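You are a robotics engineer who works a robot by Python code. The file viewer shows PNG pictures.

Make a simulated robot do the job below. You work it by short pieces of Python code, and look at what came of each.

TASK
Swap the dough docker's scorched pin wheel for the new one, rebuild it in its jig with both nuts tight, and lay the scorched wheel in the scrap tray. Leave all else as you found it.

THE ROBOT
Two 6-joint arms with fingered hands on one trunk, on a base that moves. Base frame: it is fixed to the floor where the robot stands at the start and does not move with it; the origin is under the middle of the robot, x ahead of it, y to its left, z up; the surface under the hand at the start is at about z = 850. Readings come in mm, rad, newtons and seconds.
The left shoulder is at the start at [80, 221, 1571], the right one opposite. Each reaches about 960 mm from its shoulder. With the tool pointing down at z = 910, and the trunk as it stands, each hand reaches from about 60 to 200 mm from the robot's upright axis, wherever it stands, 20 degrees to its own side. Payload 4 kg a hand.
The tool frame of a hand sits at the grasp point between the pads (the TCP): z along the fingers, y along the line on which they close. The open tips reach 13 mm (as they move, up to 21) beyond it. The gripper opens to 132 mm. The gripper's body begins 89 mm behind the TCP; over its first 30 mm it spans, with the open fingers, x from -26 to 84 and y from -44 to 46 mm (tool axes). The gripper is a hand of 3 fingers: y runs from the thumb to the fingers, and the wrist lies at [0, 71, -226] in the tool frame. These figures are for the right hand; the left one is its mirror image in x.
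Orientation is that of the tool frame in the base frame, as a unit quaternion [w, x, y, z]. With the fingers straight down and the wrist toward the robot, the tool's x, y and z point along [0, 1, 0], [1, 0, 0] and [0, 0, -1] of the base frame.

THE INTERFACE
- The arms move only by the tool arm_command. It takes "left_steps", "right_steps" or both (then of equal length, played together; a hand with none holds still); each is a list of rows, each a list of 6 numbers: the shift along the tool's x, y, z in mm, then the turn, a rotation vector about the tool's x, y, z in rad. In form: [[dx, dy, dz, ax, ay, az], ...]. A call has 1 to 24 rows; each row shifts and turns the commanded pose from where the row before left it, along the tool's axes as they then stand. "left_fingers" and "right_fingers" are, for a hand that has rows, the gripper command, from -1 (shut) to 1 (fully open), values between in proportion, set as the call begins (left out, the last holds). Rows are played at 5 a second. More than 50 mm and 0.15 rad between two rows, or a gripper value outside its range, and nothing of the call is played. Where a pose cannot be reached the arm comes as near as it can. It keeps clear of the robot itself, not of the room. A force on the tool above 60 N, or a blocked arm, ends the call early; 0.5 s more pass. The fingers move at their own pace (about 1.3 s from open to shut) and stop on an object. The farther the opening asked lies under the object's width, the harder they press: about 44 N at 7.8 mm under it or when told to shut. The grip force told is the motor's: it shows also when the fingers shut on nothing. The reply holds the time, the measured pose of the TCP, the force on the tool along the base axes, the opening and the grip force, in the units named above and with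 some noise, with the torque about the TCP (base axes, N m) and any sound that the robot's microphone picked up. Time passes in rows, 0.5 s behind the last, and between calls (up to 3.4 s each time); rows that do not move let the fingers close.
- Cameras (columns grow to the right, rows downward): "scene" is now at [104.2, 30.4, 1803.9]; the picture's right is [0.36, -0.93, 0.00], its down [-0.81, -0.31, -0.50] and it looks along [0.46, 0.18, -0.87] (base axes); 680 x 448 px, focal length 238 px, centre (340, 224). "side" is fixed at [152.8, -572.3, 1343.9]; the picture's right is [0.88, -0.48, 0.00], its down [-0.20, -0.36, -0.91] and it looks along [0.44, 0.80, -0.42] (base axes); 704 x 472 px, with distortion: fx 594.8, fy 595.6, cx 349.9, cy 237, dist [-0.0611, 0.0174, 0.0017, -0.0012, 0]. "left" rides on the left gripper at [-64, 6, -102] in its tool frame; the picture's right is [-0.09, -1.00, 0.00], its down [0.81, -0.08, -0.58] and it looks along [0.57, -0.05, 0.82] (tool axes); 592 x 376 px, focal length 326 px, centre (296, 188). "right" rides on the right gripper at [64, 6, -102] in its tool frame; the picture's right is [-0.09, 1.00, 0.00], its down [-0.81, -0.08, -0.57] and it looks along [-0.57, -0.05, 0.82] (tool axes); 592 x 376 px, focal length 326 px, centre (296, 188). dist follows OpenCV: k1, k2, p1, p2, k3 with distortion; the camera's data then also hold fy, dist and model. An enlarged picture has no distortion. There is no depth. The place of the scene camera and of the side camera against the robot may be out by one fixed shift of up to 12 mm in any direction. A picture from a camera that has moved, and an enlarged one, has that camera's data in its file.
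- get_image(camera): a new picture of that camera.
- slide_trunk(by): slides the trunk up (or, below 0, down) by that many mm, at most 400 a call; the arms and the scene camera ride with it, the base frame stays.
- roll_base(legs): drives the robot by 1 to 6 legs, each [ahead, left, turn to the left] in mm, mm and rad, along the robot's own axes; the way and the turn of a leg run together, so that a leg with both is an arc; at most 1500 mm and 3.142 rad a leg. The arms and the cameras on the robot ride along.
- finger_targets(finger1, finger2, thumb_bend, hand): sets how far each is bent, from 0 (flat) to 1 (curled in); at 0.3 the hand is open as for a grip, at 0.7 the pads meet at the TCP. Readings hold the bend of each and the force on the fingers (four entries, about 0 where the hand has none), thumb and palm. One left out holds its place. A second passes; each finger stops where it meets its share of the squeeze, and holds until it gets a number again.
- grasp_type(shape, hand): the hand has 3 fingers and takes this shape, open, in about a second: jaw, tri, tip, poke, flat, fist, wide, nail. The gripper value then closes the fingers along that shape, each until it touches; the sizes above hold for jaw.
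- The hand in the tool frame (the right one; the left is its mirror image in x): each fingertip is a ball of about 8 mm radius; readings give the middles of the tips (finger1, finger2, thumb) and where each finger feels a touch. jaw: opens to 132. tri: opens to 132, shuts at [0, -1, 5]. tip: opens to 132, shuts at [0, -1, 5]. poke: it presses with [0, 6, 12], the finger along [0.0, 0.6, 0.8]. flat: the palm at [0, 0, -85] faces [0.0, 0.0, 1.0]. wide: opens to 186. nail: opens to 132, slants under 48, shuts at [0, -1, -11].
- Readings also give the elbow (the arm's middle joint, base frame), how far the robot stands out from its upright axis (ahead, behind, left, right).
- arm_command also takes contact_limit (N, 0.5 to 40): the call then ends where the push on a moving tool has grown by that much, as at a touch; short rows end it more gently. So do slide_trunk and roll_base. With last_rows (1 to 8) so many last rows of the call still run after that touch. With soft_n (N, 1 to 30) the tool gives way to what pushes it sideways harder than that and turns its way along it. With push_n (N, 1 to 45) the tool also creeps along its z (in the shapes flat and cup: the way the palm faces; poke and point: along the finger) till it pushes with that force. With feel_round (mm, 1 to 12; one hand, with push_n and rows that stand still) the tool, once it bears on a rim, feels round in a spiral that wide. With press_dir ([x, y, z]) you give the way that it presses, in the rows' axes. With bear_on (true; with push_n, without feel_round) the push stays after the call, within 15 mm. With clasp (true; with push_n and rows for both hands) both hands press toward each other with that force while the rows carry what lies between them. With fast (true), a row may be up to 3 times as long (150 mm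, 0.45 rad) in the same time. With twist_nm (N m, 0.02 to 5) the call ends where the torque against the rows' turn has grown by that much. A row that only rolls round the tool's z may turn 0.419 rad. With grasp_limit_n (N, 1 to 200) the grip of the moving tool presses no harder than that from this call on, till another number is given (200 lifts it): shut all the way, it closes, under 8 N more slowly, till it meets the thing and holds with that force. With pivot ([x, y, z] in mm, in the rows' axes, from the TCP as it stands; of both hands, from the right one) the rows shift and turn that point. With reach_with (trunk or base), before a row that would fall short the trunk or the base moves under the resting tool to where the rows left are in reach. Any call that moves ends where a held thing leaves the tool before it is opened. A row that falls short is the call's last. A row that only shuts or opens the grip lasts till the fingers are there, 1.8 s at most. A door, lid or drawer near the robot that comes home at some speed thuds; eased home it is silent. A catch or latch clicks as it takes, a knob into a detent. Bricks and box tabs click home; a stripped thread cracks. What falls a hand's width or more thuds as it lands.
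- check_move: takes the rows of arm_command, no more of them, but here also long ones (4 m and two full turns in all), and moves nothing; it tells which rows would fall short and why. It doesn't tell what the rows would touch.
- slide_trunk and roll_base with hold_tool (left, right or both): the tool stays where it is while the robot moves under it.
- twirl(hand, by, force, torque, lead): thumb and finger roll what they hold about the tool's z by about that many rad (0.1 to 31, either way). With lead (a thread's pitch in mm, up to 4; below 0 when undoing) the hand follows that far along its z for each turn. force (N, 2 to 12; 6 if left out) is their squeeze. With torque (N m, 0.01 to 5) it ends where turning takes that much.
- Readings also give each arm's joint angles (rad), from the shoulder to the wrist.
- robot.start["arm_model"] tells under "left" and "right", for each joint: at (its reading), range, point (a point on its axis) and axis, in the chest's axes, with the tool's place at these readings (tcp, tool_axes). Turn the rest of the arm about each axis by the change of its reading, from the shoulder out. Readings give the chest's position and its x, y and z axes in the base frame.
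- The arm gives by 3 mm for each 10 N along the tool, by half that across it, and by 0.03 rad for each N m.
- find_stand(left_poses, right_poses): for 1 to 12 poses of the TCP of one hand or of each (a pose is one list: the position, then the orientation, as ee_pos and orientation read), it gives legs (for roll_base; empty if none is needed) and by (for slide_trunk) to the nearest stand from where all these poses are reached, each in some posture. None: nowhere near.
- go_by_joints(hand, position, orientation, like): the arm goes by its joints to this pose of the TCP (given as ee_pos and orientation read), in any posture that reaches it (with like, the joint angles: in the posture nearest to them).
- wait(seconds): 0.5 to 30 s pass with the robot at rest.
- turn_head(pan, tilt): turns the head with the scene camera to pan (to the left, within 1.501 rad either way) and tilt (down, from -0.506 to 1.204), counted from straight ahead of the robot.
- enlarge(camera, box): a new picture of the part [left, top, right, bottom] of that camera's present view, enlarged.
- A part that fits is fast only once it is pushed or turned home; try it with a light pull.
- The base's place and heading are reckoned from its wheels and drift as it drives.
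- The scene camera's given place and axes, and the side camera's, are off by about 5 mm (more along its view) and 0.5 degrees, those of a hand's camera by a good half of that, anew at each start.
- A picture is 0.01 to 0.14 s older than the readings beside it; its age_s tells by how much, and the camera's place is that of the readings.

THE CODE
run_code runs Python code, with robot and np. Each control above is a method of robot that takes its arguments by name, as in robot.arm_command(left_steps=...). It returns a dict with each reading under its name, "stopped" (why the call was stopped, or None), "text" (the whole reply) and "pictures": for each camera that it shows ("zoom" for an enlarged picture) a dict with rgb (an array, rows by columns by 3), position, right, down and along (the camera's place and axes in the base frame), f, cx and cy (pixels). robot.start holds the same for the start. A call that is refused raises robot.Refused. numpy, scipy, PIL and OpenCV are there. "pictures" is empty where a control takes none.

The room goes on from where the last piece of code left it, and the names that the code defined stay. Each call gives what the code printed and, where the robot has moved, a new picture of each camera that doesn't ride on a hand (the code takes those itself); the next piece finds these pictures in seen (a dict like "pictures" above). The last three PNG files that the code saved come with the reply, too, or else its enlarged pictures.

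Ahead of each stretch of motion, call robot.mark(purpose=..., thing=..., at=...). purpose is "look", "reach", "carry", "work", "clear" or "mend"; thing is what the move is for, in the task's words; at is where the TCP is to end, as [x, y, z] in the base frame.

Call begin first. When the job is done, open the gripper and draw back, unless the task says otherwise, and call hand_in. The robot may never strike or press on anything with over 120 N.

Request:
begin()

```text
The code runs in /workdir/runs/start0.
time_s: 0.0
left_ee_pos: [284.9, 729.1, 1037.9]
left_orientation: [0.001, 0.707, 0.707, -0.001]
left_ft_force: [-0.6, -0.6, 0.4]
left_torque: [-0.02, 0.0, 0.01]
left_width: 131.7
left_finger_force: 0.0
left_shape: jaw
left_bend: [0.3, 0.3, 0.3]
left_finger forces: [0.0, 0.0, 0.1, 0.0, 0.0, 0.0]
left_fingertips: [[-11.3, 74.5, 5.0], [11.9, 73.7, 5.6], [0.3, -74.9, 4.0]]
left_joint angles: [1.077, 0.559, 0.0, 1.101, -0.653, -1.95, -1.234]
left_elbow: [191.3, 421.1, 1271.1]
right_ee_pos: [566.9, 24.1, 986.4]
right_orientation: [0.0, 0.707, 0.707, -0.001]
right_ft_force: [0.1, -0.2, 0.5]
right_torque: [0.0, 0.0, 0.01]
right_width: 131.9
right_finger_force: 0.0
right_shape: jaw
right_bend: [0.3, 0.3, 0.3]
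right_finger forces: [0.0, 0.1, 0.1, 0.0, 0.0, 0.0]
right_fingertips: [[11.5, 73.9, 5.3], [-12.1, 73.6, 5.5], [-0.4, -75.3, 4.3]]
right_joint angles: [-0.412, 0.723, 0.0, 0.66, 0.29, -2.019, 0.45]
right_elbow: [328.4, -109.0, 1314.1]
trunk travel left (down, up): [-824.0, 16.0]
robot x, y, heading: [1.8, 1.6, 0.001]
stands out: [703.0, 290.0, 780.0, 312.0]
chest position: [3.7, 3.4, 1571.6]
chest axes: [[1.0, 0.0, -0.0026], [0.0, 1.0, -0.002], [0.0026, 0.002, 1.0]]
head pan, tilt: [0.367, 1.047]
at 0 s; pictures: scene, side
```

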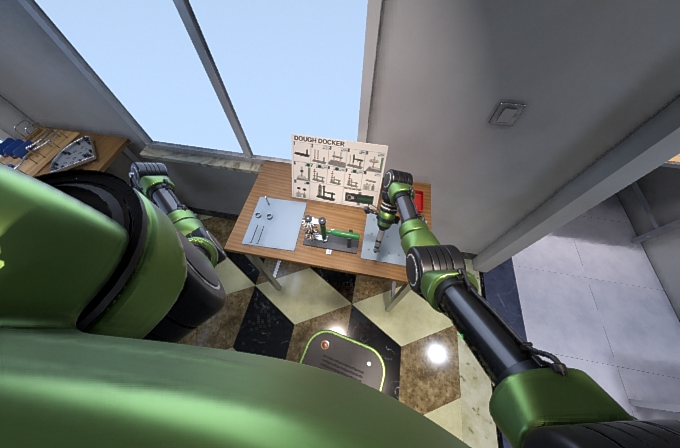

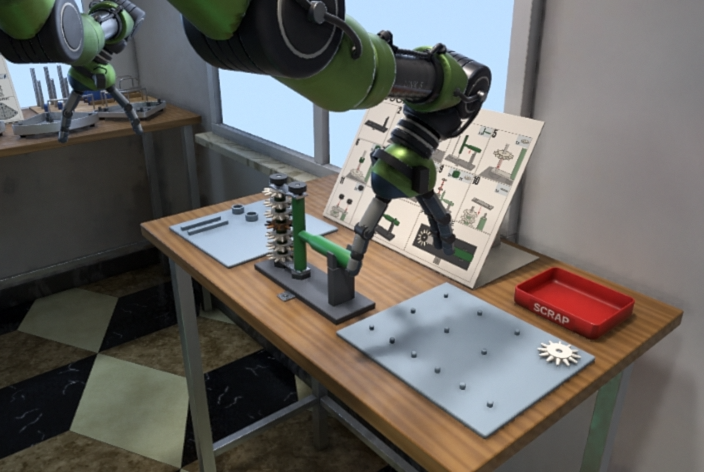

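```python
from PIL import Image
import cv2, json
def save(p,name,scale=1):
    im=Image.fromarray(p['rgb'].astype(np.uint8))
    if scale!=1: im=im.resize((int(im.width*scale),int(im.height*scale)),Image.LANCZOS)
    im.save(name)
def zoom(cam,box,name=None):
    r=robot.enlarge(camera=cam,box=box)
    p=r['pictures']['zoom']
    if name: save(p,name)
    return p
z1=zoom('scene',[285,130,395,215],'a.png')
z2=zoom('scene',[235,185,375,275],'b.png')
z3=zoom('side',[230,160,390,330],'c.png')
print(z1['rgb'].shape,z2['rgb'].shape,z3['rgb'].shape)
print({k:v for k,v in z1.items() if k!='rgb'})
print(robot.start.keys())
print(robot.start['arm_model'])
```

```text
(448, 680, 3) (448, 680, 3) (474, 704, 3)
{'position': array([ 104.2,   30.4, 1803.9]), 'right': array([ 0.359 , -0.9333,  0.001 ]), 'down': array([-0.8097, -0.312 , -0.4969]), 'along': array([ 0.4641,  0.1776, -0.8678]), 'f': 1253.6, 'cx': 340.0, 'cy': 495.4, 'age_s': 0.033}
dict_keys(['stopped', 'text', 'time_s', 'left_ee_pos', 'left_orientation', 'left_ft_force', 'left_torque', 'left_width', 'left_finger_force', 'left_shape', 'left_bend', 'left_finger forces', 'left_fingertips', 'left_joint angles', 'left_elbow', 'right_ee_pos', 'right_orientation', 'right_ft_force', 'right_torque', 'right_width', 'right_finger_force', 'right_shape', 'right_bend', 'right_finger forces', 'right_fingertips', 'right_joint angles', 'right_elbow', 'trunk travel left (down, up)', 'robot x, y, heading', 'stands out', 'chest position', 'chest axes', 'head pan, tilt', 'pictures', 'arm_model'])
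{'left': {'at': [1.07617, 0.55833, 0.0, 1.10078, -0.65328, -1.95041, -1.23395], 'range': [[-1.8675, 1.8675], [-1.15192, 2.16421], [0.0, 0.0], [0.03491, 2.56563], [-2.86234, 2.86234], [-2.00713, 2.00713], [-3.00197, 3.00197]], 'point': [[75.6, 217.4, 104.4], [75.9, 217.6, 0.8], [104.4, 270.3, -94.4], [186.3, 421.4, -296.4], [239.7, 520.4, -324.2], [349.6, 724.2, -303.0], [304.8, 724.4, -356.8]], 'axis': [[-0.0026, -0.002, 1.0], [0.8802, -0.4746, 0.0013], [0.0, 0.0, 0.0], [0.8802, -0.4746, 0.0013], [-0.4725, -0.8766, -0.0913], [0.726, -0.3284, -0.6043], [0.6392, -0.002, 0.769]], 'slides': [False, False, False, False, False, False, False], 'tcp': [279.9, 724.9, -528.9], 'tool_axes': [[-0.0004, 1.0, 0.0029], [1.0, 0.0004, 0.0047], [0.0047, 0.0029, -1.0]]}, 'right': {'at': [-0.41172, 0.72274, 0.0, 0.65939, 0.28972, -2.01917, 0.45117], 'range': [[-1.8675, 1.8675], [-1.15192, 2.16421], [0.0, 0.0], [0.03491, 2.56563], [-2.86234, 2.86234], [-2.00713, 2.00713], [-3.00197, 3.00197]], 'point': [[75.6, -224.3, 103.5], [75.9, -224.0, -0.1], [144.3, -194.1, -84.3], [330.0, -112.9, -255.4], [422.1, -72.6, -312.8], [631.6, 18.9, -355.7], [586.8, 19.1, -409.5]], 'axis': [[0.0026, 0.002, -1.0], [0.4002, -0.9164, -0.0008], [0.0, 0.0, 0.0], [0.4002, -0.9164, -0.0008], [0.9007, 0.3935, -0.1844], [0.3351, -0.8991, -0.2816], [-0.6397, 0.0023, -0.7686]], 'slides': [False, False, False, False, False, False, False], 'tcp': [561.8, 19.6, -581.6], 'tool_axes': [[0.0, 1.0, 0.003], [1.0, 0.0, 0.004], [0.004, 0.003, -1.0]]}}
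at 0 s; pictures: a.png, b.png, c.png
```

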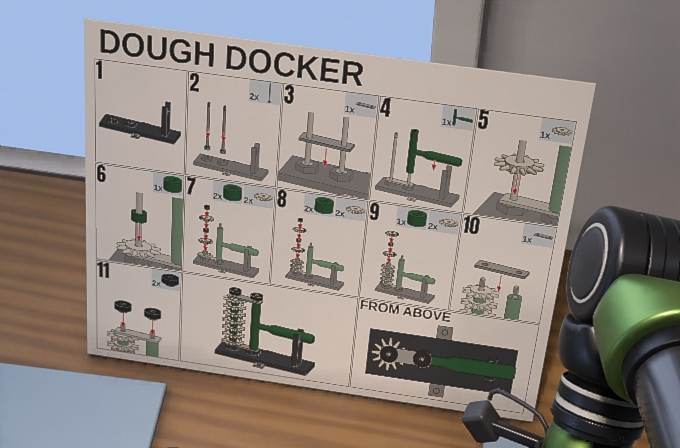

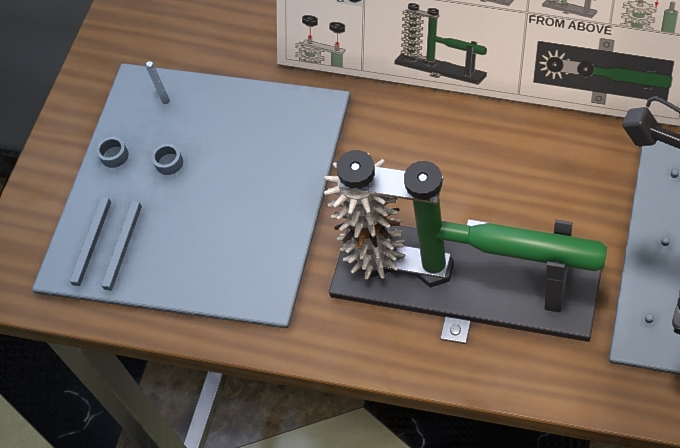

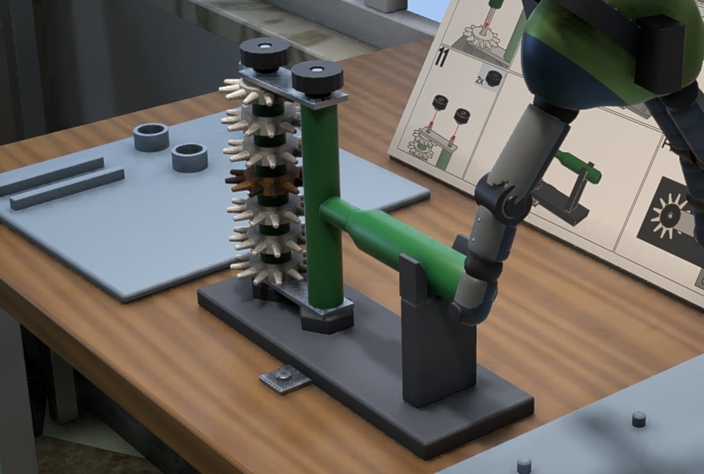

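```python
z1=zoom('side',[240,165,330,285],'a.png')
z2=zoom('side',[325,270,645,445],'b.png')
z3=zoom('side',[160,185,280,275],'c.png')
```

```text
at 0 s; pictures: a.png, b.png, c.png
```

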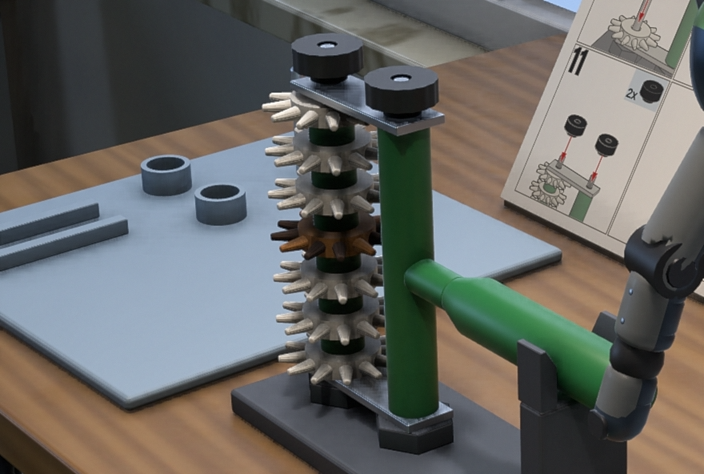

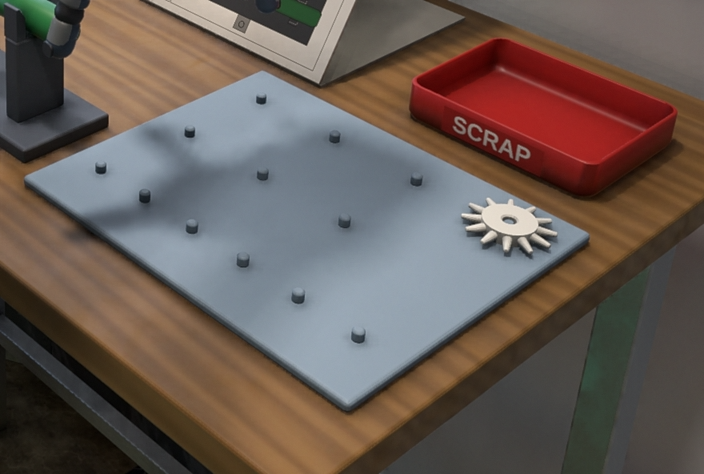

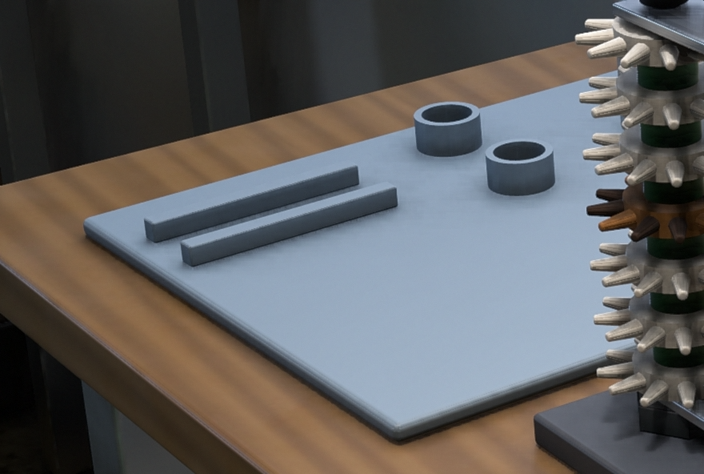

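```python
z1=zoom('scene',[290,138,345,175],'a.png')
z2=zoom('scene',[335,145,390,182],'b.png')
z3=zoom('scene',[290,168,345,205],'c.png')
```

```text
at 0 s; pictures: a.png, b.png, c.png
```

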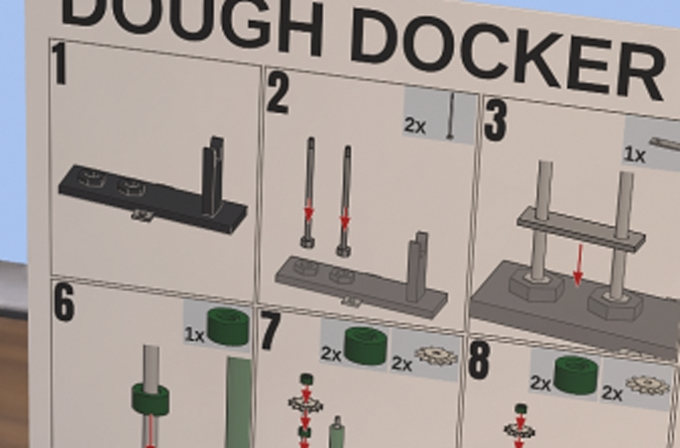

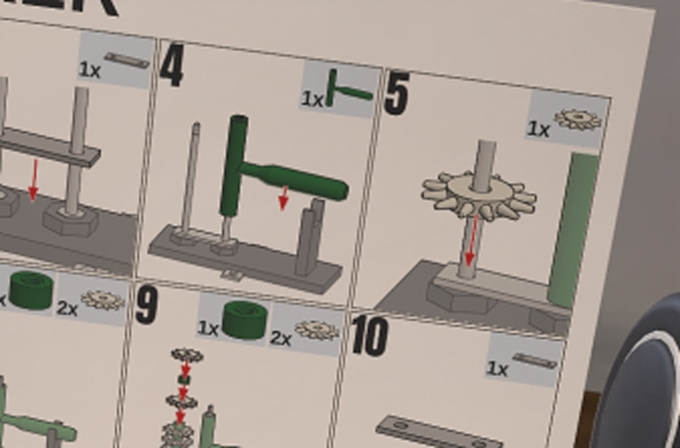

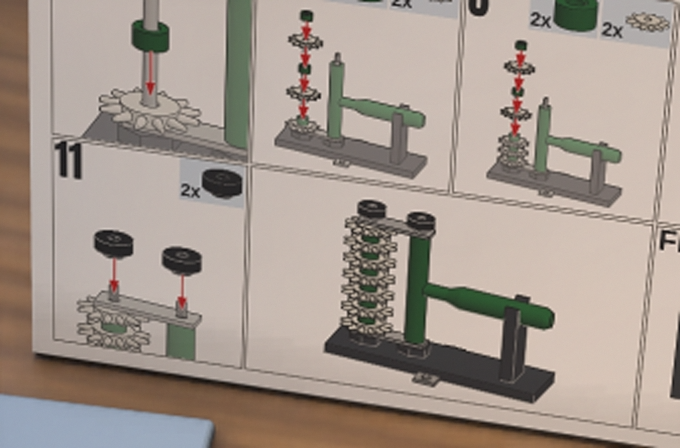

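```python
def ray(p,u,v):
    d=np.array(p['along'])+np.array(p['right'])*(u-p['cx'])/p['f']+np.array(p['down'])*(v-p['cy'])/p.get('fy',p['f'])
    return np.array(p['position'],float), d/np.linalg.norm(d)
def proj(p,X):
    d=np.array(X,float)-np.array(p['position'])
    z=d@np.array(p['along'])
    return np.array([p['cx']+p['f']*(d@np.array(p['right']))/z, p['cy']+p.get('fy',p['f'])*(d@np.array(p['down']))/z]).T
def onz(p,u,v,z):
    o,d=ray(p,u,v); return o+d*(z-o[2])/d[2]
def tri(*obs):
    A=np.zeros((3,3));b=np.zeros(3);R=[]
    for p,u,v in obs:
        o,d=ray(p,u,v);M=np.eye(3)-np.outer(d,d);A+=M;b+=M@o;R.append((o,M))
    X=np.linalg.solve(A,b)
    return X,[round(float(np.linalg.norm(M@(X-o))),2) for o,M in R]
np.set_printoptions(precision=2,suppress=True)
sA=zoom('scene',[295,208,345,250],'a.png')
dA=zoom('side',[250,165,330,225],'b.png')
dB=zoom('side',[240,215,340,300],'c.png')
for p in (sA,dA,dB): print({k:v for k,v in p.items() if k!='rgb'})
```

```text
{'position': array([ 104.2,   30.4, 1803.9]), 'right': array([ 0.36, -0.93,  0.  ]), 'down': array([-0.81, -0.31, -0.5 ]), 'along': array([ 0.46,  0.18, -0.87]), 'f': 2537.0, 'cx': 553.3, 'cy': 170.7, 'age_s': 0.033}
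{'position': array([ 152.8, -572.3, 1343.9]), 'right': array([ 0.88, -0.48,  0.  ]), 'down': array([-0.2 , -0.36, -0.91]), 'along': array([ 0.44,  0.8 , -0.42]), 'f': 4685.9, 'cx': 824.9, 'cy': 568.1, 'age_s': 0.037}
{'position': array([ 152.8, -572.3, 1343.9]), 'right': array([ 0.88, -0.48,  0.  ]), 'down': array([-0.2 , -0.36, -0.91]), 'along': array([ 0.44,  0.8 , -0.42]), 'f': 3312.3, 'cx': 686.0, 'cy': 122.5, 'age_s': 0.037}
at 0 s; pictures: a.png, b.png, c.png
```

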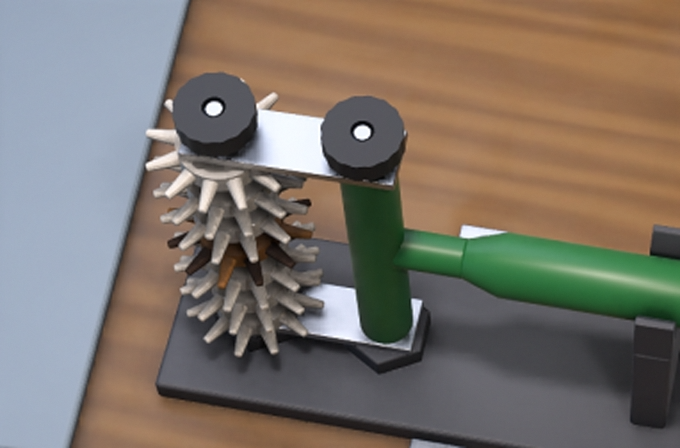

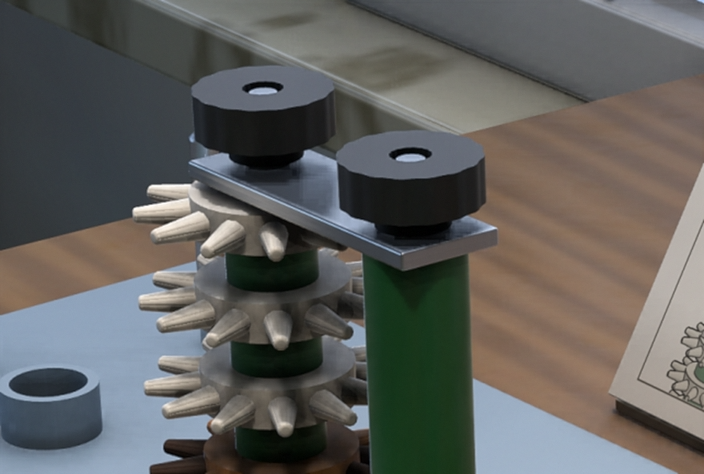

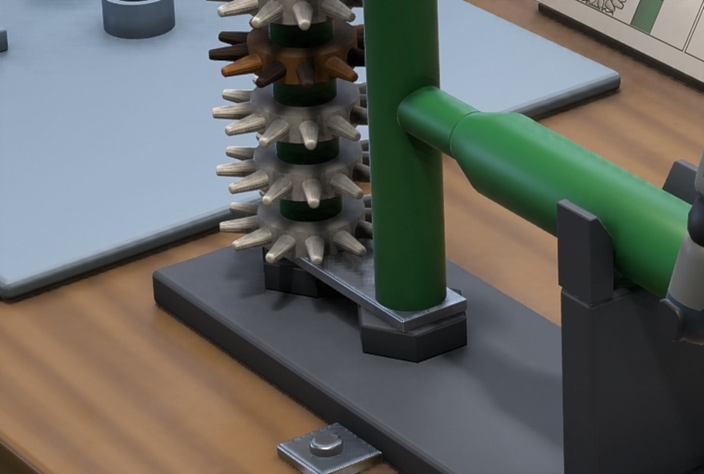

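```python
print('nutA',tri((sA,213.5,107.5),(dA,263,90)))
print('nutB',tri((sA,362,132),(dA,410.5,157)))
print('plate corner near right top',tri((sA,394,182),(dA,402,254)))
print('plate corner far right top',tri((sA,406,131),(dA,497,228)))
print('plate corner near left top',tri((sA,179,150),(dA,190,162)))
print('base corner left near top',tri((sA,157,385),(dB,153,272)))
print('lowplate corner near right top',tri((sA,412,349),(dB,404,319)))
sB=zoom('scene',[355,185,435,270],'a.png')
sC=zoom('scene',[238,190,308,255],'b.png')
dC=zoom('side',[165,190,275,265],'c.png')
```

```text
nutA (array([ 503.22,  313.53, 1023.24]), [0.93, 0.93])
nutB (array([ 513.07,  259.61, 1023.26]), [1.0, 1.0])
plate corner near right top (array([ 504.69,  244.91, 1008.93]), [0.31, 0.31])
plate corner far right top (array([ 526.94,  249.05, 1008.77]), [1.13, 1.13])
plate corner near left top (array([ 490.28,  323.79, 1006.38]), [0.4, 0.4])
base corner left near top (array([457.94, 338.77, 859.06]), [1.03, 1.03])
lowplate corner near right top (array([503.83, 244.11, 874.34]), [0.88, 0.88])
at 0 s; pictures: a.png, b.png, c.png
```

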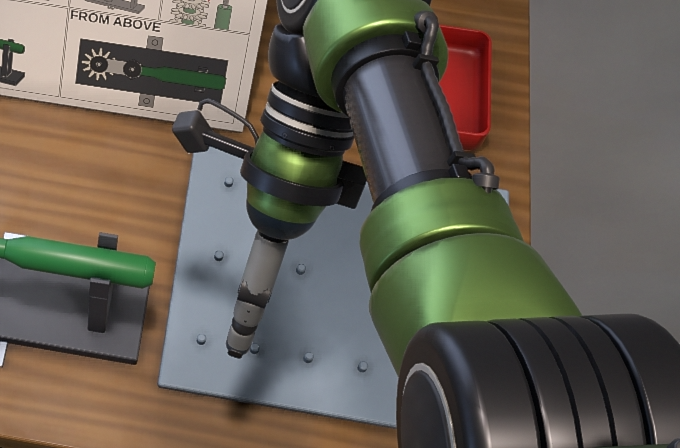

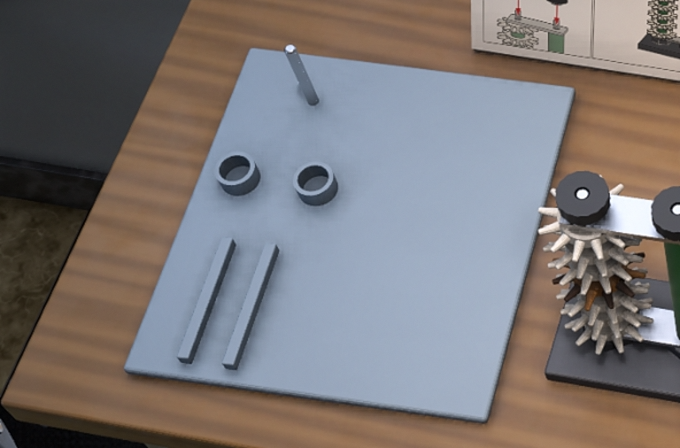

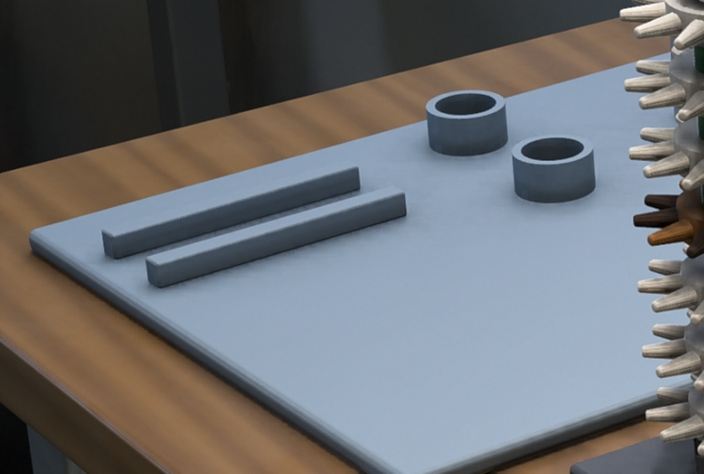

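```python
print('cup1',tri((sC,236,169),(dC,466,102)))
print('cup2',tri((sC,314.5,179),(dC,553,149)))
print('rail1 near',tri((sC,183,356),(dC,108,233)))
print('rail1 far',tri((sC,229,240),(dC,355,167)))
print('rail2 near',tri((sC,229,363),(dC,152,261)))
print('rail2 far',tri((sC,273,246),(dC,401,190)))
print('mat corner',tri((sC,126,369),(dC,30,233)))
dD=zoom('side',[325,270,645,445],'a.png')
pegs_px=[(100,165),(145,193),(192,224),(243,257),(298,292),(358,332),(190,129),(263,172),(344,218),(261,96),(335,134),(416,177),(510,219)]
print('peg',tri((sB,201,339),(dD,100,165)))
print('peg',tri((sB,218,255),(dD,190,129)))
print('peg',tri((sB,229,181),(dD,261,96)))
print('peg',tri((sB,300,268),(dD,263,172)))
print('peg',tri((sB,308,356),(dD,192,224)))
print('peg',tri((sB,362,366),(dD,243,257)))
print('matcorner',tri((sB,160,383),(dD,25,178)))
dE=zoom('side',[525,330,595,377],'b.png')
```

```text
cup1 (array([515.76, 594.  , 870.39]), [1.61, 1.61])
cup2 (array([527.98, 541.39, 869.49]), [1.43, 1.43])
rail1 near (array([383.6 , 556.77, 863.8 ]), [0.52, 0.52])
rail1 far (array([469.43, 574.31, 862.64]), [1.73, 1.73])
rail2 near (array([389.77, 526.77, 864.3 ]), [0.62, 0.62])
rail2 far (array([475.43, 544.03, 864.2 ]), [1.87, 1.87])
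mat corner (array([365.57, 591.  , 854.45]), [0.68, 0.68])
peg (array([537.16,  63.  , 860.26]), [1.17, 1.17])
peg (array([617.34,  72.83, 859.57]), [1.8, 1.8])
peg (array([690.39,  85.55, 860.07]), [1.58, 1.58])
peg (array([630.78,   4.51, 858.4 ]), [1.56, 1.56])
peg (array([554.36, -22.71, 859.51]), [1.1, 1.1])
peg (array([562.  , -65.94, 859.45]), [1.45, 1.45])
matcorner (array([490.43,  82.64, 853.74]), [0.3, 0.3])
at 0 s; pictures: a.png, b.png
```

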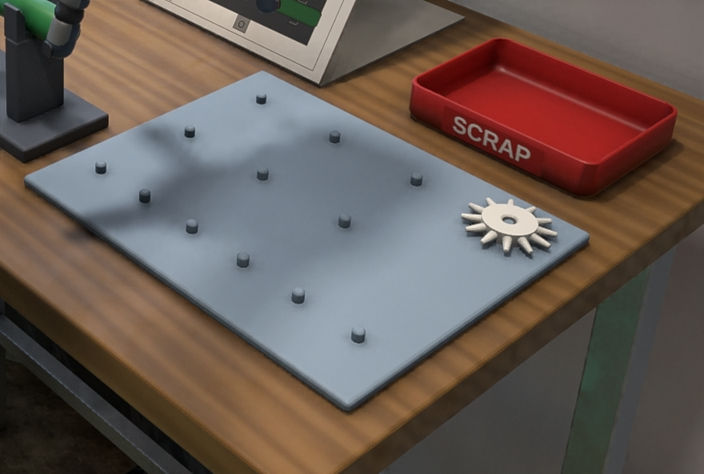

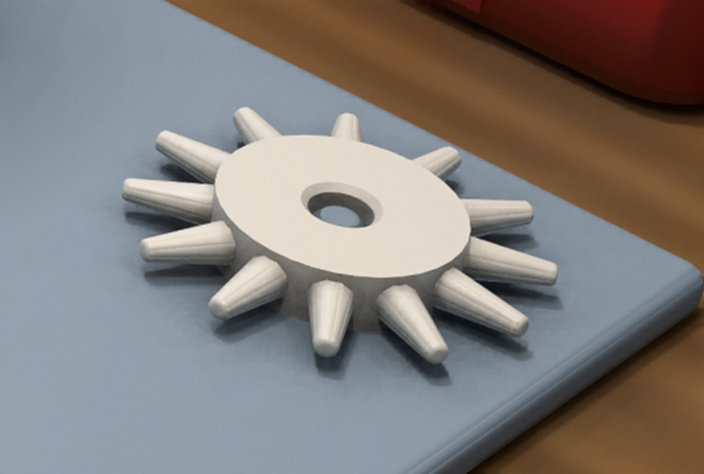

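```python
for u,v in pegs_px: print(onz(dD,u,v,859.5))
zt=861.5
c=onz(dE,342,205,zt);print('new wheel',c)
for u,v in [(215,190),(470,222),(302,200),(383,210),(310,205),(374,212)]:
    print(np.linalg.norm(onz(dE,u,v,zt)-c))
tips=[(124,190),(142,250),(214,310),(325,350),(441,357),(525,328),(556,275),(532,210),(457,153),(347,116),(240,112),(160,137)]
T=np.array([onz(dE,u,v,zt-4) for u,v in tips]);print(T.mean(0));d=T-T.mean(0)
print(np.linalg.norm(d,axis=1),np.degrees(np.arctan2(d[:,1],d[:,0])))
for u,v in [(412,82),(500,40),(677,108),(585,168)]: print('tray',onz(dD,u,v,875))
# nut dims
def dist_along(p,X): return (np.array(X)-p['position'])@p['along']
A=np.array([503.2,313.5,1023.3]);B=np.array([513.1,259.6,1023.3])
k=dist_along(dA,B)/dA['f'];print('mm/px',k,'nut dia',(486-337)*k, 'boss',(450-376)*k,'hole',(432-389)*k,'bolt',(424-396)*k,'post',(470-364)*k)
k=dist_along(dA,A-[0,0,30])/dA['f'];print(k,'spacer',(318-226)*k,'hub',(350-196)*k)
def zat(p,xy,v):
    zs=np.arange(840,1060,0.1);P=np.array([[xy[0],xy[1],z] for z in zs]);q=proj(p,P);return zs[np.argmin(abs(q[:,1]-v))]
def near(xy,p,r):
    d=np.array(p['position'][:2])-np.array(xy[:2]);return np.array(xy[:2])+r*d/np.linalg.norm(d)
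print('nutB top front',zat(dA,near(B,dA,15),182),'bottom',zat(dA,near(B,dA,15),225),'boss bot',zat(dA,near(B,dA,8),241))
for v in (227,260,300,343,385,430): print('hub',v,zat(dA,near(A,dA,16.5),v))
for v in (291,377,460): print('spacer bottom',v,zat(dA,near(A,dA,10),v))
for v in (46,106,164,222): print('spacer bottom',v,zat(dB,near(A,dB,10),v))
```

```text
[539.17  64.34 859.5 ]
[548.1   21.14 859.5 ]
[555.71 -22.45 859.5 ]
[563.74 -65.72 859.5 ]
[ 572.08 -108.43  859.5 ]
[ 579.45 -152.58  859.5 ]
[619.72  73.5  859.5 ]
[631.7    3.61 859.5 ]
[644.77 -64.05 859.5 ]
[693.18  86.88 859.5 ]
[706.5   18.03 859.5 ]
[718.4 -51.  859.5]
[ 737.19 -116.13  859.5 ]
new wheel [ 734.55 -117.94  861.5 ]
17.193155028617607
17.14025839217196
5.394134650620189
5.517190456126692
4.511425944359955
4.3002825378707366
[ 734.19 -118.23  857.5 ]
[29.01 29.34 29.61 29.55 29.52 29.24 29.06 29.58 29.89 29.89 29.43 29.23] [ 131.69  160.32 -170.01 -139.87 -109.59  -79.56  -50.    -19.37   10.05
   40.78   70.66  100.1 ]
tray [786.7   28.42 875.  ]
tray [895.03  45.65 875.  ]
tray [926.19 -91.39 875.  ]
tray [ 805.58 -113.49  875.  ]
mm/px 0.20362300945389364 nut dia 30.33982840863015 boss 15.06810269958813 hole 8.755789406517426 bolt 5.701444264709022 post 21.584039002112725
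0.2145238267995476 spacer 19.736192065558377 hub 33.036669327130326
nutB top front 1023.8000000000418 bottom 1014.6000000000397 boss bot 1008.6000000000383
hub 227 999.0000000000362
hub 260 991.6000000000345
hub 300 982.5000000000324
hub 343 972.7000000000302
hub 385 963.000000000028
hub 430 952.6000000000256
spacer bottom 291 982.0000000000323
spacer bottom 377 962.2000000000278
spacer bottom 460 942.8000000000234
spacer bottom 46 942.8000000000234
spacer bottom 106 922.6000000000188
spacer bottom 164 902.7000000000143
spacer bottom 222 882.6000000000097
at 0 s; pictures: none, as the robot has not moved
```

```python
from scipy.spatial.transform import Rotation as Rot
def q2R(q): return Rot.from_quat([q[1],q[2],q[3],q[0]]).as_matrix()
def R2q(R):
    q=Rot.from_matrix(R).as_quat(); return [float(q[3]),float(q[0]),float(q[1]),float(q[2])]
def tipsW(r,h):
    R=q2R(r[h+'_orientation']);return np.array(r[h+'_ee_pos'])+np.array(r[h+'_fingertips'])@R.T
def cam(c,name=None,scale=1):
    r=robot.get_image(camera=c);p=r['pictures'][c]
    if name: save(p,name,scale)
    return p
def mark_on(p,pts,name,scale=1,rad=None):
    im=cv2.resize(p['rgb'].astype(np.uint8),None,fx=scale,fy=scale,interpolation=cv2.INTER_CUBIC).copy()
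    for X in pts:
        u,v=proj(p,X)
        if not np.isfinite(u) or abs(u)>5000 or abs(v)>5000: continue
        c=(int(round((u+.5)*scale-.5)),int(round((v+.5)*scale-.5)))
        cv2.drawMarker(im,c,(255,0,0),cv2.MARKER_CROSS,8,1)
        if rad: cv2.circle(im,c,int(rad*scale*p['f']/dist_along(p,X)),(255,255,0),1)
    Image.fromarray(im).save(name)
r0=robot.start
hR0=cam('right');hL0=cam('left')
mark_on(hR0,list(tipsW(r0,'right'))+[onz(dD,u,v,859.5) for u,v in pegs_px],'a.png',2,None)
mark_on(hL0,list(tipsW(r0,'left'))+[[515.76,594,870.39],[527.98,541.39,869.49],[383.6,556.77,863.8],[389.77,526.77,864.3],A,B],'b.png',2)
dF=zoom('side',[330,180,480,290]);mark_on(dF,tipsW(r0,'right'),'c.png',1.5,8)
rr=robot.get_image(camera='right');print(rr.keys());print(rr['text'])
```

```text
dict_keys(['stopped', 'text', 'taken', 'pictures'])
taken
at 0 s; pictures: a.png, b.png, c.png
```

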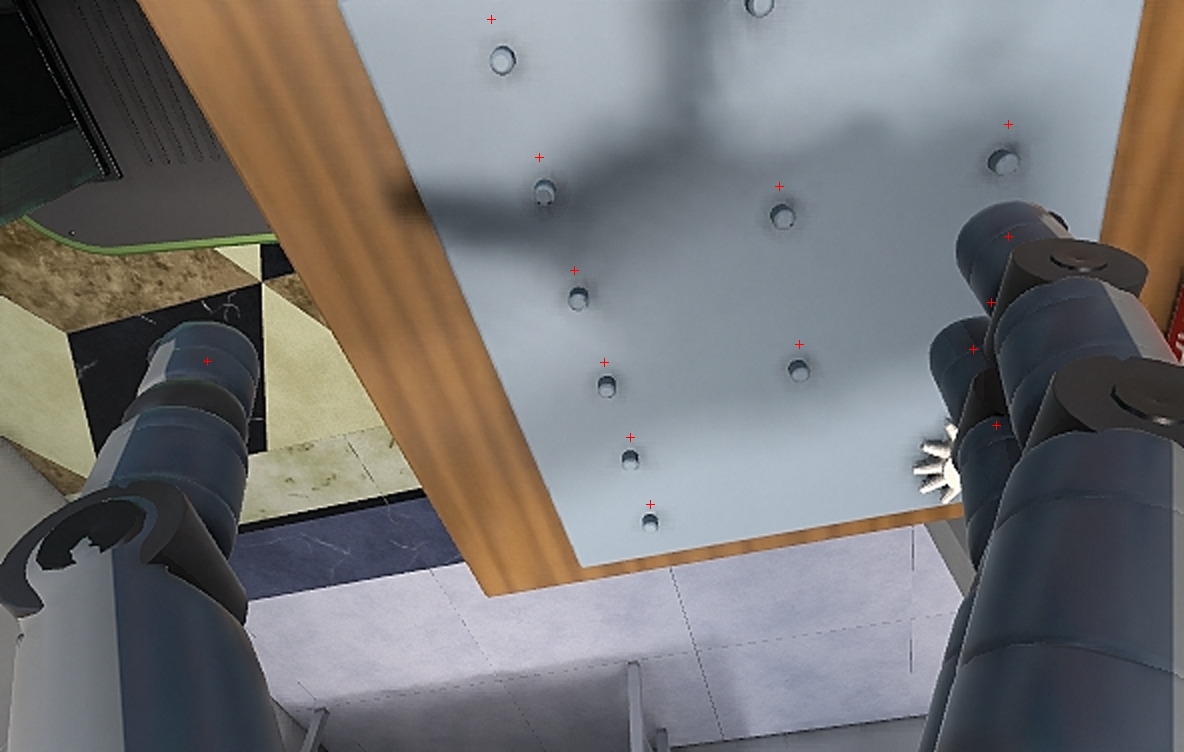

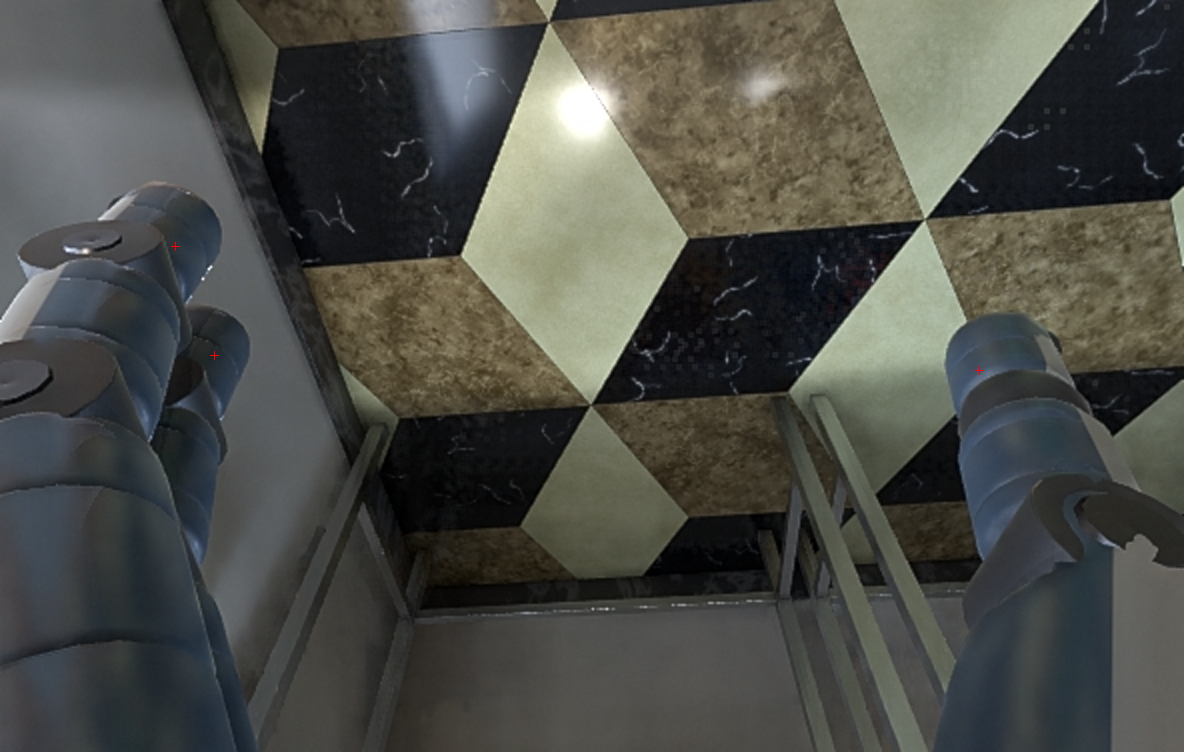

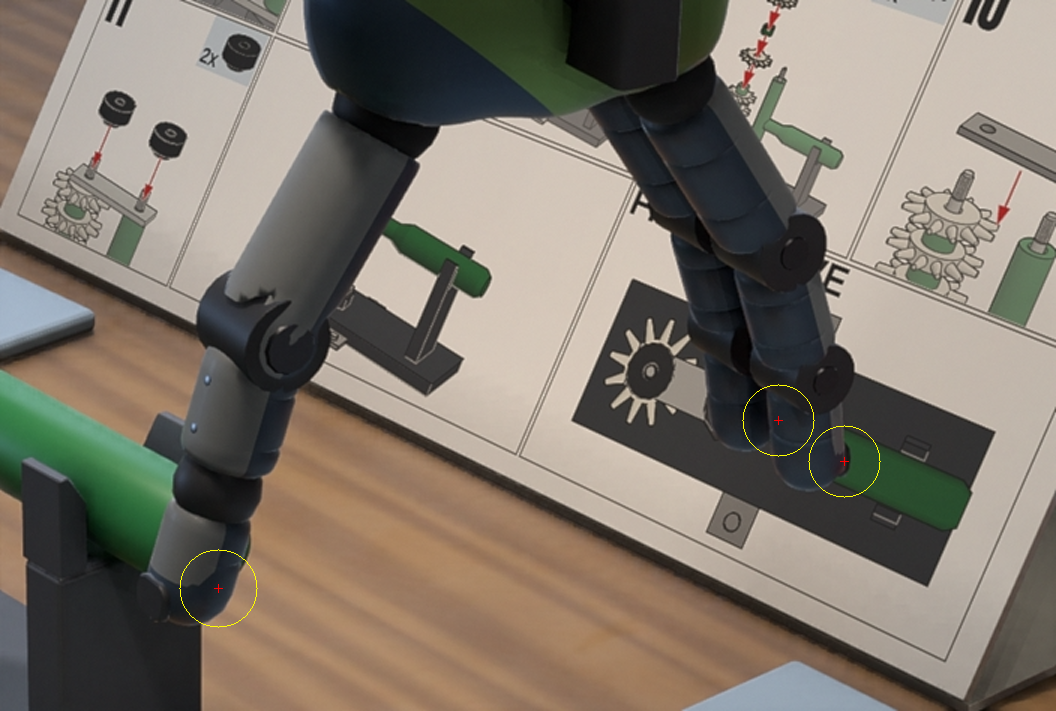

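```python
R0=np.array([[0,1,0],[1,0,0],[0,0,-1.]])
def Rz(deg): return Rot.from_euler('z',deg,degrees=True).as_matrix()
def Rdown(yaw): return Rz(yaw)@R0
def pose(p,yaw): return [float(x) for x in p]+R2q(Rdown(yaw))
off=np.array([2,-10,0])
Y=10.4
LP=[pose(np.array(p)+off,Y) for p in [(503,313,1025),(513,260,1025),(513,260,1080),(516,594,885),(528,541,885),(430,550,875)]]
RP=[pose(np.array(p)+off,Y) for p in [(503,313,945),(503,313,1080),(538,63,868),(555,-22,868),(618,73,868),(631,4,868),(691,86,868),(735,-118,868),(850,-35,875)]]
for a in (dict(left_poses=LP),dict(right_poses=RP),dict(right_poses=RP[:-1]),dict(left_poses=LP,right_poses=RP),dict(left_poses=LP,right_poses=RP[:-1])):
    r=robot.find_stand(**a);print(r['text'])
sD=zoom('scene',[285,125,395,215]);dG=zoom('side',[310,80,560,300],'a.png')
sE=zoom('scene',[200,140,450,330],'b.png')
```

```text
legs: [[375.0, 225.0, 0.0], [0.0, 0.0, -0.262]]
by: 0.0
legs: None
by: None
legs: None
by: None
legs: None
by: None
legs: None
by: None
at 0 s; pictures: scene, side, a.png, b.png
```

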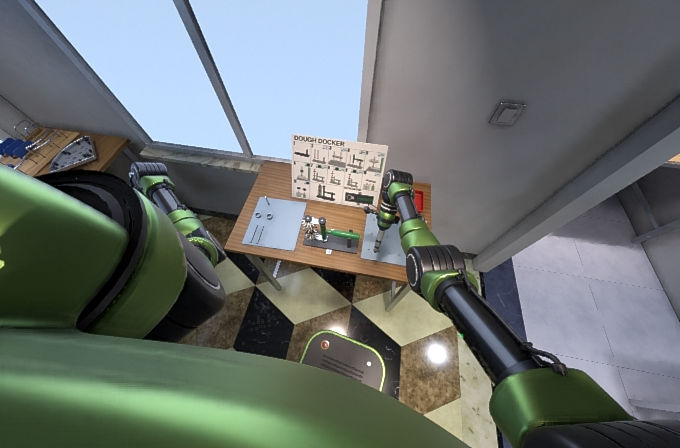

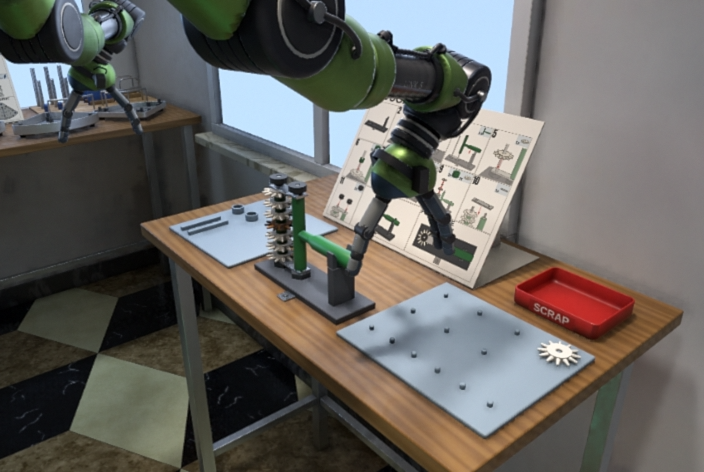

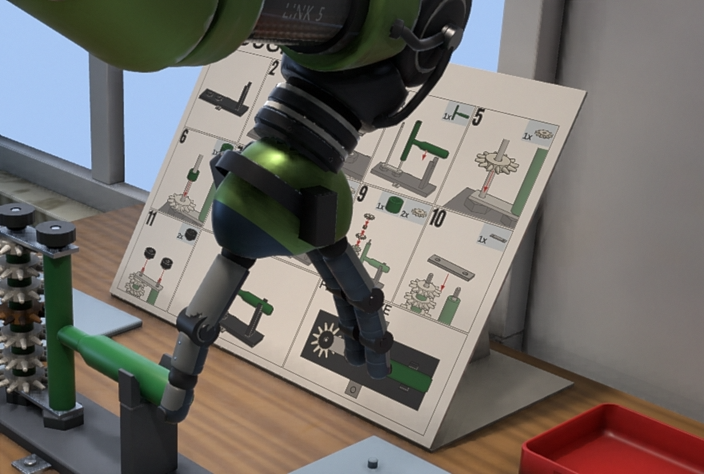

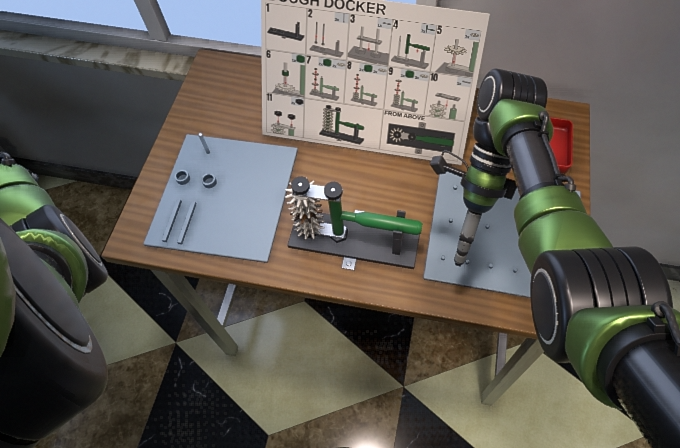

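```python
from scipy.optimize import least_squares
AM=robot.start['arm_model']
def rotm(a,t):
    a=np.array(a,float);a=a/np.linalg.norm(a);K=np.array([[0,-a[2],a[1]],[a[2],0,-a[0]],[-a[1],a[0],0]])
    return np.eye(3)+np.sin(t)*K+(1-np.cos(t))*K@K
IDX=[0,1,3,4,5,6]
MM={h:dict(at=np.array(AM[h]['at'])[IDX],rng=np.array(AM[h]['range'])[IDX],pt=np.array(AM[h]['point'])[IDX],ax=np.array([np.array(AM[h]['axis'][i])/np.linalg.norm(AM[h]['axis'][i]) for i in IDX]),tcp=np.array(AM[h]['tcp']),R=np.array(AM[h]['tool_axes']).T) for h in AM}
def fk(h,q,full=False):
    m=MM[h];R=np.eye(3);t=np.zeros(3);P=[];Ax=[]
    for i in range(6):
        P.append(R@m['pt'][i]+t);Ax.append(R@m['ax'][i])
        Ri=rotm(m['ax'][i],q[i]-m['at'][i]);ti=m['pt'][i]-Ri@m['pt'][i]
        t=R@ti+t;R=R@Ri
    if full: return R@m['tcp']+t,R@m['R'],np.array(P),np.array(Ax)
    return R@m['tcp']+t,R@m['R']
def ik(h,p,R,q0=None,it=60,clip=False):
    m=MM[h];q=np.array(m['at'] if q0 is None else q0,float).copy()
    for k in range(it):
        pp,RR,P,Ax=fk(h,q,True)
        e=np.r_[(p-pp)/300,Rot.from_matrix(R@RR.T).as_rotvec()]
        if np.linalg.norm(e)<1e-4: break
        J=np.r_[np.cross(Ax,pp-P).T/300,Ax.T]
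        dq=J.T@np.linalg.solve(J@J.T+1e-4*np.eye(6),e)
        n=np.abs(dq).max()
        q+=dq*min(1,0.3/n)
        q[2]=max(q[2],0.02)
    mar=np.minimum(q-m['rng'][:,0],m['rng'][:,1]-q)
    return q,np.linalg.norm(e),mar
CH0=np.array(r0['chest position']);CA0=np.array(r0['chest axes']).T
def chest(bx,by,th,dz):
    Rb=Rz(np.degrees(th));return np.array([bx,by,0])+Rb@(CH0+[0,0,dz]),Rb@CA0
def ikw(h,p,R,st,q0=None):
    c,Rc=chest(*st);return ik(h,Rc.T@(np.array(p)-c),Rc.T@R,q0)
print(ikw('right',r0['right_ee_pos'],q2R(r0['right_orientation']),(0,0,0,0)))
ptsR={'A_lo':(505,303,945),'A_hi':(505,303,1070),'s1':(540,53,868),'s3':(557,-32,868),'w1':(620,63,868),'w2':(633,-6,868),'w3':(646,-74,868),'new':(737,-128,868),'tray':(850,-45,875)}
ptsL={'A':(505,303,1025),'B':(515,250,1025),'Bhi':(515,250,1080),'c1':(518,584,885),'c2':(530,531,885),'rail':(432,540,875)}
for dz in (0,-100,-200,-300,-400):
    print('dz',dz)
    for h,pts in (('right',ptsR),('left',ptsL)):
        s=''
        for n,p in pts.items():
            q,e,mar=ikw(h,p,Rdown(10.4),(0,0,0,dz));s+=f' {n}:{"X" if e>1e-3 else ""}{mar.min():.2f}(j{mar.argmin()})'
        print(h,s)
```

```text
(array([-0.41,  0.75,  0.59,  0.29, -1.99,  0.44]), np.float64(1.1053068827847e-05), array([1.45, 1.41, 0.56, 2.58, 0.02, 2.56]))
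dz 0
right  A_lo:X0.02(j2) A_hi:X0.07(j4) s1:X0.02(j2) s3:X0.02(j2) w1:X0.02(j2) w2:X0.02(j2) w3:X0.02(j2) new:X0.02(j2) tray:X0.02(j2)
left  A:-0.43(j4) B:-0.42(j4) Bhi:-0.57(j4) c1:X0.00(j2) c2:X0.15(j2) rail:0.27(j4)
dz -100
right  A_lo:X0.12(j2) A_hi:X0.01(j2) s1:0.05(j4) s3:-0.07(j4) w1:X0.02(j2) w2:X0.02(j2) w3:X0.02(j2) new:X0.02(j2) tray:X0.02(j2)
left  A:-0.70(j4) B:-0.69(j4) Bhi:-0.83(j4) c1:X0.16(j4) c2:0.03(j4) rail:-0.14(j4)
dz -200
right  A_lo:X-0.01(j2) A_hi:X-0.18(j4) s1:-0.32(j4) s3:-0.40(j4) w1:X0.04(j2) w2:-0.04(j4) w3:-0.13(j4) new:X0.02(j2) tray:X0.02(j2)
left  A:-0.95(j4) B:-0.93(j4) Bhi:-1.04(j4) c1:-0.23(j4) c2:-0.32(j4) rail:-0.40(j4)
dz -300
right  A_lo:X-0.13(j4) A_hi:X-0.15(j4) s1:-0.57(j4) s3:-0.65(j4) w1:-0.33(j4) w2:-0.42(j4) w3:-0.46(j4) new:X-0.22(j4) tray:X-0.08(j4)
left  A:-1.09(j4) B:-1.21(j4) Bhi:-0.98(j4) c1:-0.48(j4) c2:-0.56(j4) rail:-0.62(j4)
dz -400
right  A_lo:X-0.11(j4) A_hi:X-0.40(j4) s1:-0.76(j4) s3:-0.86(j4) w1:-0.56(j4) w2:-0.64(j4) w3:-0.68(j4) new:X-0.23(j4) tray:X-0.22(j4)
left  A:-0.91(j4) B:-0.91(j4) Bhi:-0.83(j4) c1:-0.65(j4) c2:-0.74(j4) rail:-0.78(j4)
at 0 s; pictures: none, as the robot has not moved
```

```python
def ikall(h,p,R,st):
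    c,Rc=chest(*st);pc=Rc.T@(np.array(p)-c);RR=Rc.T@R
    sol=[]
    for j4 in (-2.0,0,2.0):
      for j5 in (-1.0,1.0):
        q0=np.array([0,0.6,1.0,j4,j5,0.])
        q,e,mar=ik(h,pc,RR,q0,40)
        if e<1e-3:
            for i in (0,3,4,5): q[i]=(q[i]+np.pi)%(2*np.pi)-np.pi
            m=MM[h];mar=np.minimum(q-m['rng'][:,0],m['rng'][:,1]-q)
            if not any(np.abs(q-s[0]).max()<0.05 for s in sol): sol.append((q,mar.min()))
    return sol
import time
t=time.time()
for dz in (0,-150,-300):
  for yaw in (10.4,55,100,145,190.4,235,280,325):
    s=''
    for h,pts in (('right',ptsR),('left',ptsL)):
        for n,p in pts.items():
            sol=ikall(h,p,Rdown(yaw),(0,0,0,dz))
            s+=f' {n}:'+(f'{max(x[1] for x in sol):.2f}' if sol else 'X')
        s+=' |'
    print(dz,yaw,s)
print(time.time()-t)
```

```text
0 10.4  A_lo:X A_hi:X s1:X s3:X w1:X w2:X w3:X new:X tray:X | A:-0.43 B:-0.42 Bhi:-0.57 c1:X c2:X rail:0.27 |
0 55  A_lo:X A_hi:X s1:X s3:X w1:X w2:X w3:X new:X tray:X | A:-0.26 B:-0.20 Bhi:-0.32 c1:X c2:X rail:0.28 |
0 100  A_lo:X A_hi:X s1:X s3:0.43 w1:X w2:X w3:X new:X tray:X | A:0.14 B:0.22 Bhi:0.10 c1:X c2:X rail:0.34 |
0 145  A_lo:X A_hi:X s1:0.67 s3:0.89 w1:X w2:X w3:X new:X tray:X | A:0.61 B:0.65 Bhi:0.53 c1:X c2:0.66 rail:0.68 |
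0 190.4  A_lo:X A_hi:0.75 s1:0.52 s3:0.23 w1:X w2:0.31 w3:0.02 new:X tray:X | A:-0.13 B:0.01 Bhi:-0.01 c1:0.75 c2:0.59 rail:0.75 |
0 235  A_lo:X A_hi:-0.04 s1:0.63 s3:0.83 w1:X w2:0.35 w3:0.41 new:X tray:X | A:0.62 B:0.56 Bhi:0.43 c1:0.37 c2:0.49 rail:0.26 |
0 280  A_lo:X A_hi:0.78 s1:0.63 s3:0.72 w1:X w2:X w3:X new:X tray:X | A:0.16 B:0.09 Bhi:-0.02 c1:0.55 c2:0.70 rail:0.88 |
0 325  A_lo:X A_hi:X s1:X s3:X w1:X w2:X w3:X new:X tray:X | A:-0.25 B:-0.29 Bhi:-0.42 c1:X c2:X rail:0.45 |
-150 10.4  A_lo:X A_hi:X s1:-0.16 s3:-0.25 w1:X w2:X w3:X new:X tray:X | A:-0.83 B:-0.82 Bhi:-0.94 c1:-0.06 c2:-0.17 rail:-0.28 |
-150 55  A_lo:X A_hi:X s1:-0.15 s3:-0.18 w1:X w2:X w3:0.16 new:X tray:X | A:-0.57 B:-0.50 Bhi:-0.58 c1:-0.08 c2:-0.18 rail:-0.35 |
-150 100  A_lo:X A_hi:X s1:0.10 s3:0.14 w1:0.36 w2:0.31 w3:0.34 new:X tray:X | A:-0.15 B:-0.08 Bhi:-0.18 c1:0.07 c2:0.05 rail:-0.10 |
-150 145  A_lo:0.34 A_hi:0.22 s1:0.52 s3:0.58 w1:0.67 w2:0.69 w3:0.74 new:0.70 tray:X | A:0.23 B:0.28 Bhi:0.14 c1:0.44 c2:0.46 rail:0.32 |
-150 190.4  A_lo:0.71 A_hi:0.53 s1:0.31 s3:0.11 w1:0.27 w2:0.11 w3:-0.04 new:-0.08 tray:X | A:-0.13 B:-0.04 Bhi:-0.05 c1:0.48 c2:0.37 rail:0.52 |
-150 235  A_lo:-0.05 A_hi:-0.07 s1:0.39 s3:0.56 w1:0.48 w2:0.61 w3:0.73 new:0.67 tray:X | A:0.25 B:0.20 Bhi:0.07 c1:0.20 c2:0.30 rail:0.14 |
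-150 280  A_lo:0.75 A_hi:0.48 s1:0.48 s3:0.36 w1:0.58 w2:0.49 w3:0.41 new:X tray:X | A:-0.13 B:-0.20 Bhi:-0.28 c1:0.57 c2:0.50 rail:0.52 |
-150 325  A_lo:X A_hi:0.16 s1:0.07 s3:-0.04 w1:X w2:0.22 w3:0.15 new:X tray:X | A:-0.56 B:-0.61 Bhi:-0.70 c1:0.17 c2:0.08 rail:0.07 |
-300 10.4  A_lo:X A_hi:X s1:-0.57 s3:-0.65 w1:-0.33 w2:-0.42 w3:-0.46 new:X tray:X | A:-1.09 B:-1.06 Bhi:-0.98 c1:-0.48 c2:-0.56 rail:-0.62 |
-300 55  A_lo:X A_hi:X s1:-0.55 s3:-0.54 w1:-0.30 w2:-0.34 w3:-0.33 new:X tray:X | A:-0.72 B:-0.66 Bhi:-0.66 c1:-0.54 c2:-0.58 rail:-0.73 |
-300 100  A_lo:X A_hi:X s1:-0.20 s3:-0.15 w1:-0.04 w2:-0.02 w3:0.02 new:0.26 tray:X | A:-0.36 B:-0.31 Bhi:-0.37 c1:-0.25 c2:-0.25 rail:-0.40 |
-300 145  A_lo:0.18 A_hi:0.02 s1:0.20 s3:0.25 w1:0.34 w2:0.37 w3:0.40 new:0.60 tray:X | A:-0.12 B:-0.09 Bhi:-0.21 c1:0.14 c2:0.15 rail:0.02 |
-300 190.4  A_lo:0.49 A_hi:0.29 s1:0.19 s3:0.04 w1:0.17 w2:0.05 w3:-0.07 new:-0.09 tray:X | A:-0.14 B:-0.08 Bhi:-0.18 c1:0.33 c2:0.25 rail:0.35 |
-300 235  A_lo:-0.07 A_hi:-0.08 s1:0.26 s3:0.39 w1:0.34 w2:0.43 w3:0.46 new:0.57 tray:X | A:-0.12 B:-0.14 Bhi:-0.24 c1:0.11 c2:0.19 rail:0.06 |
-300 280  A_lo:0.44 A_hi:0.25 s1:0.17 s3:0.06 w1:0.26 w2:0.18 w3:0.10 new:0.24 tray:X | A:-0.35 B:-0.40 Bhi:-0.44 c1:0.26 c2:0.19 rail:0.18 |
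-300 325  A_lo:0.12 A_hi:-0.04 s1:-0.24 s3:-0.35 w1:-0.11 w2:-0.20 w3:-0.27 new:X tray:X | A:-0.71 B:-0.77 Bhi:-0.76 c1:-0.13 c2:-0.21 rail:-0.22 |
15.353157997131348
at 0 s; pictures: none, as the robot has not moved
```

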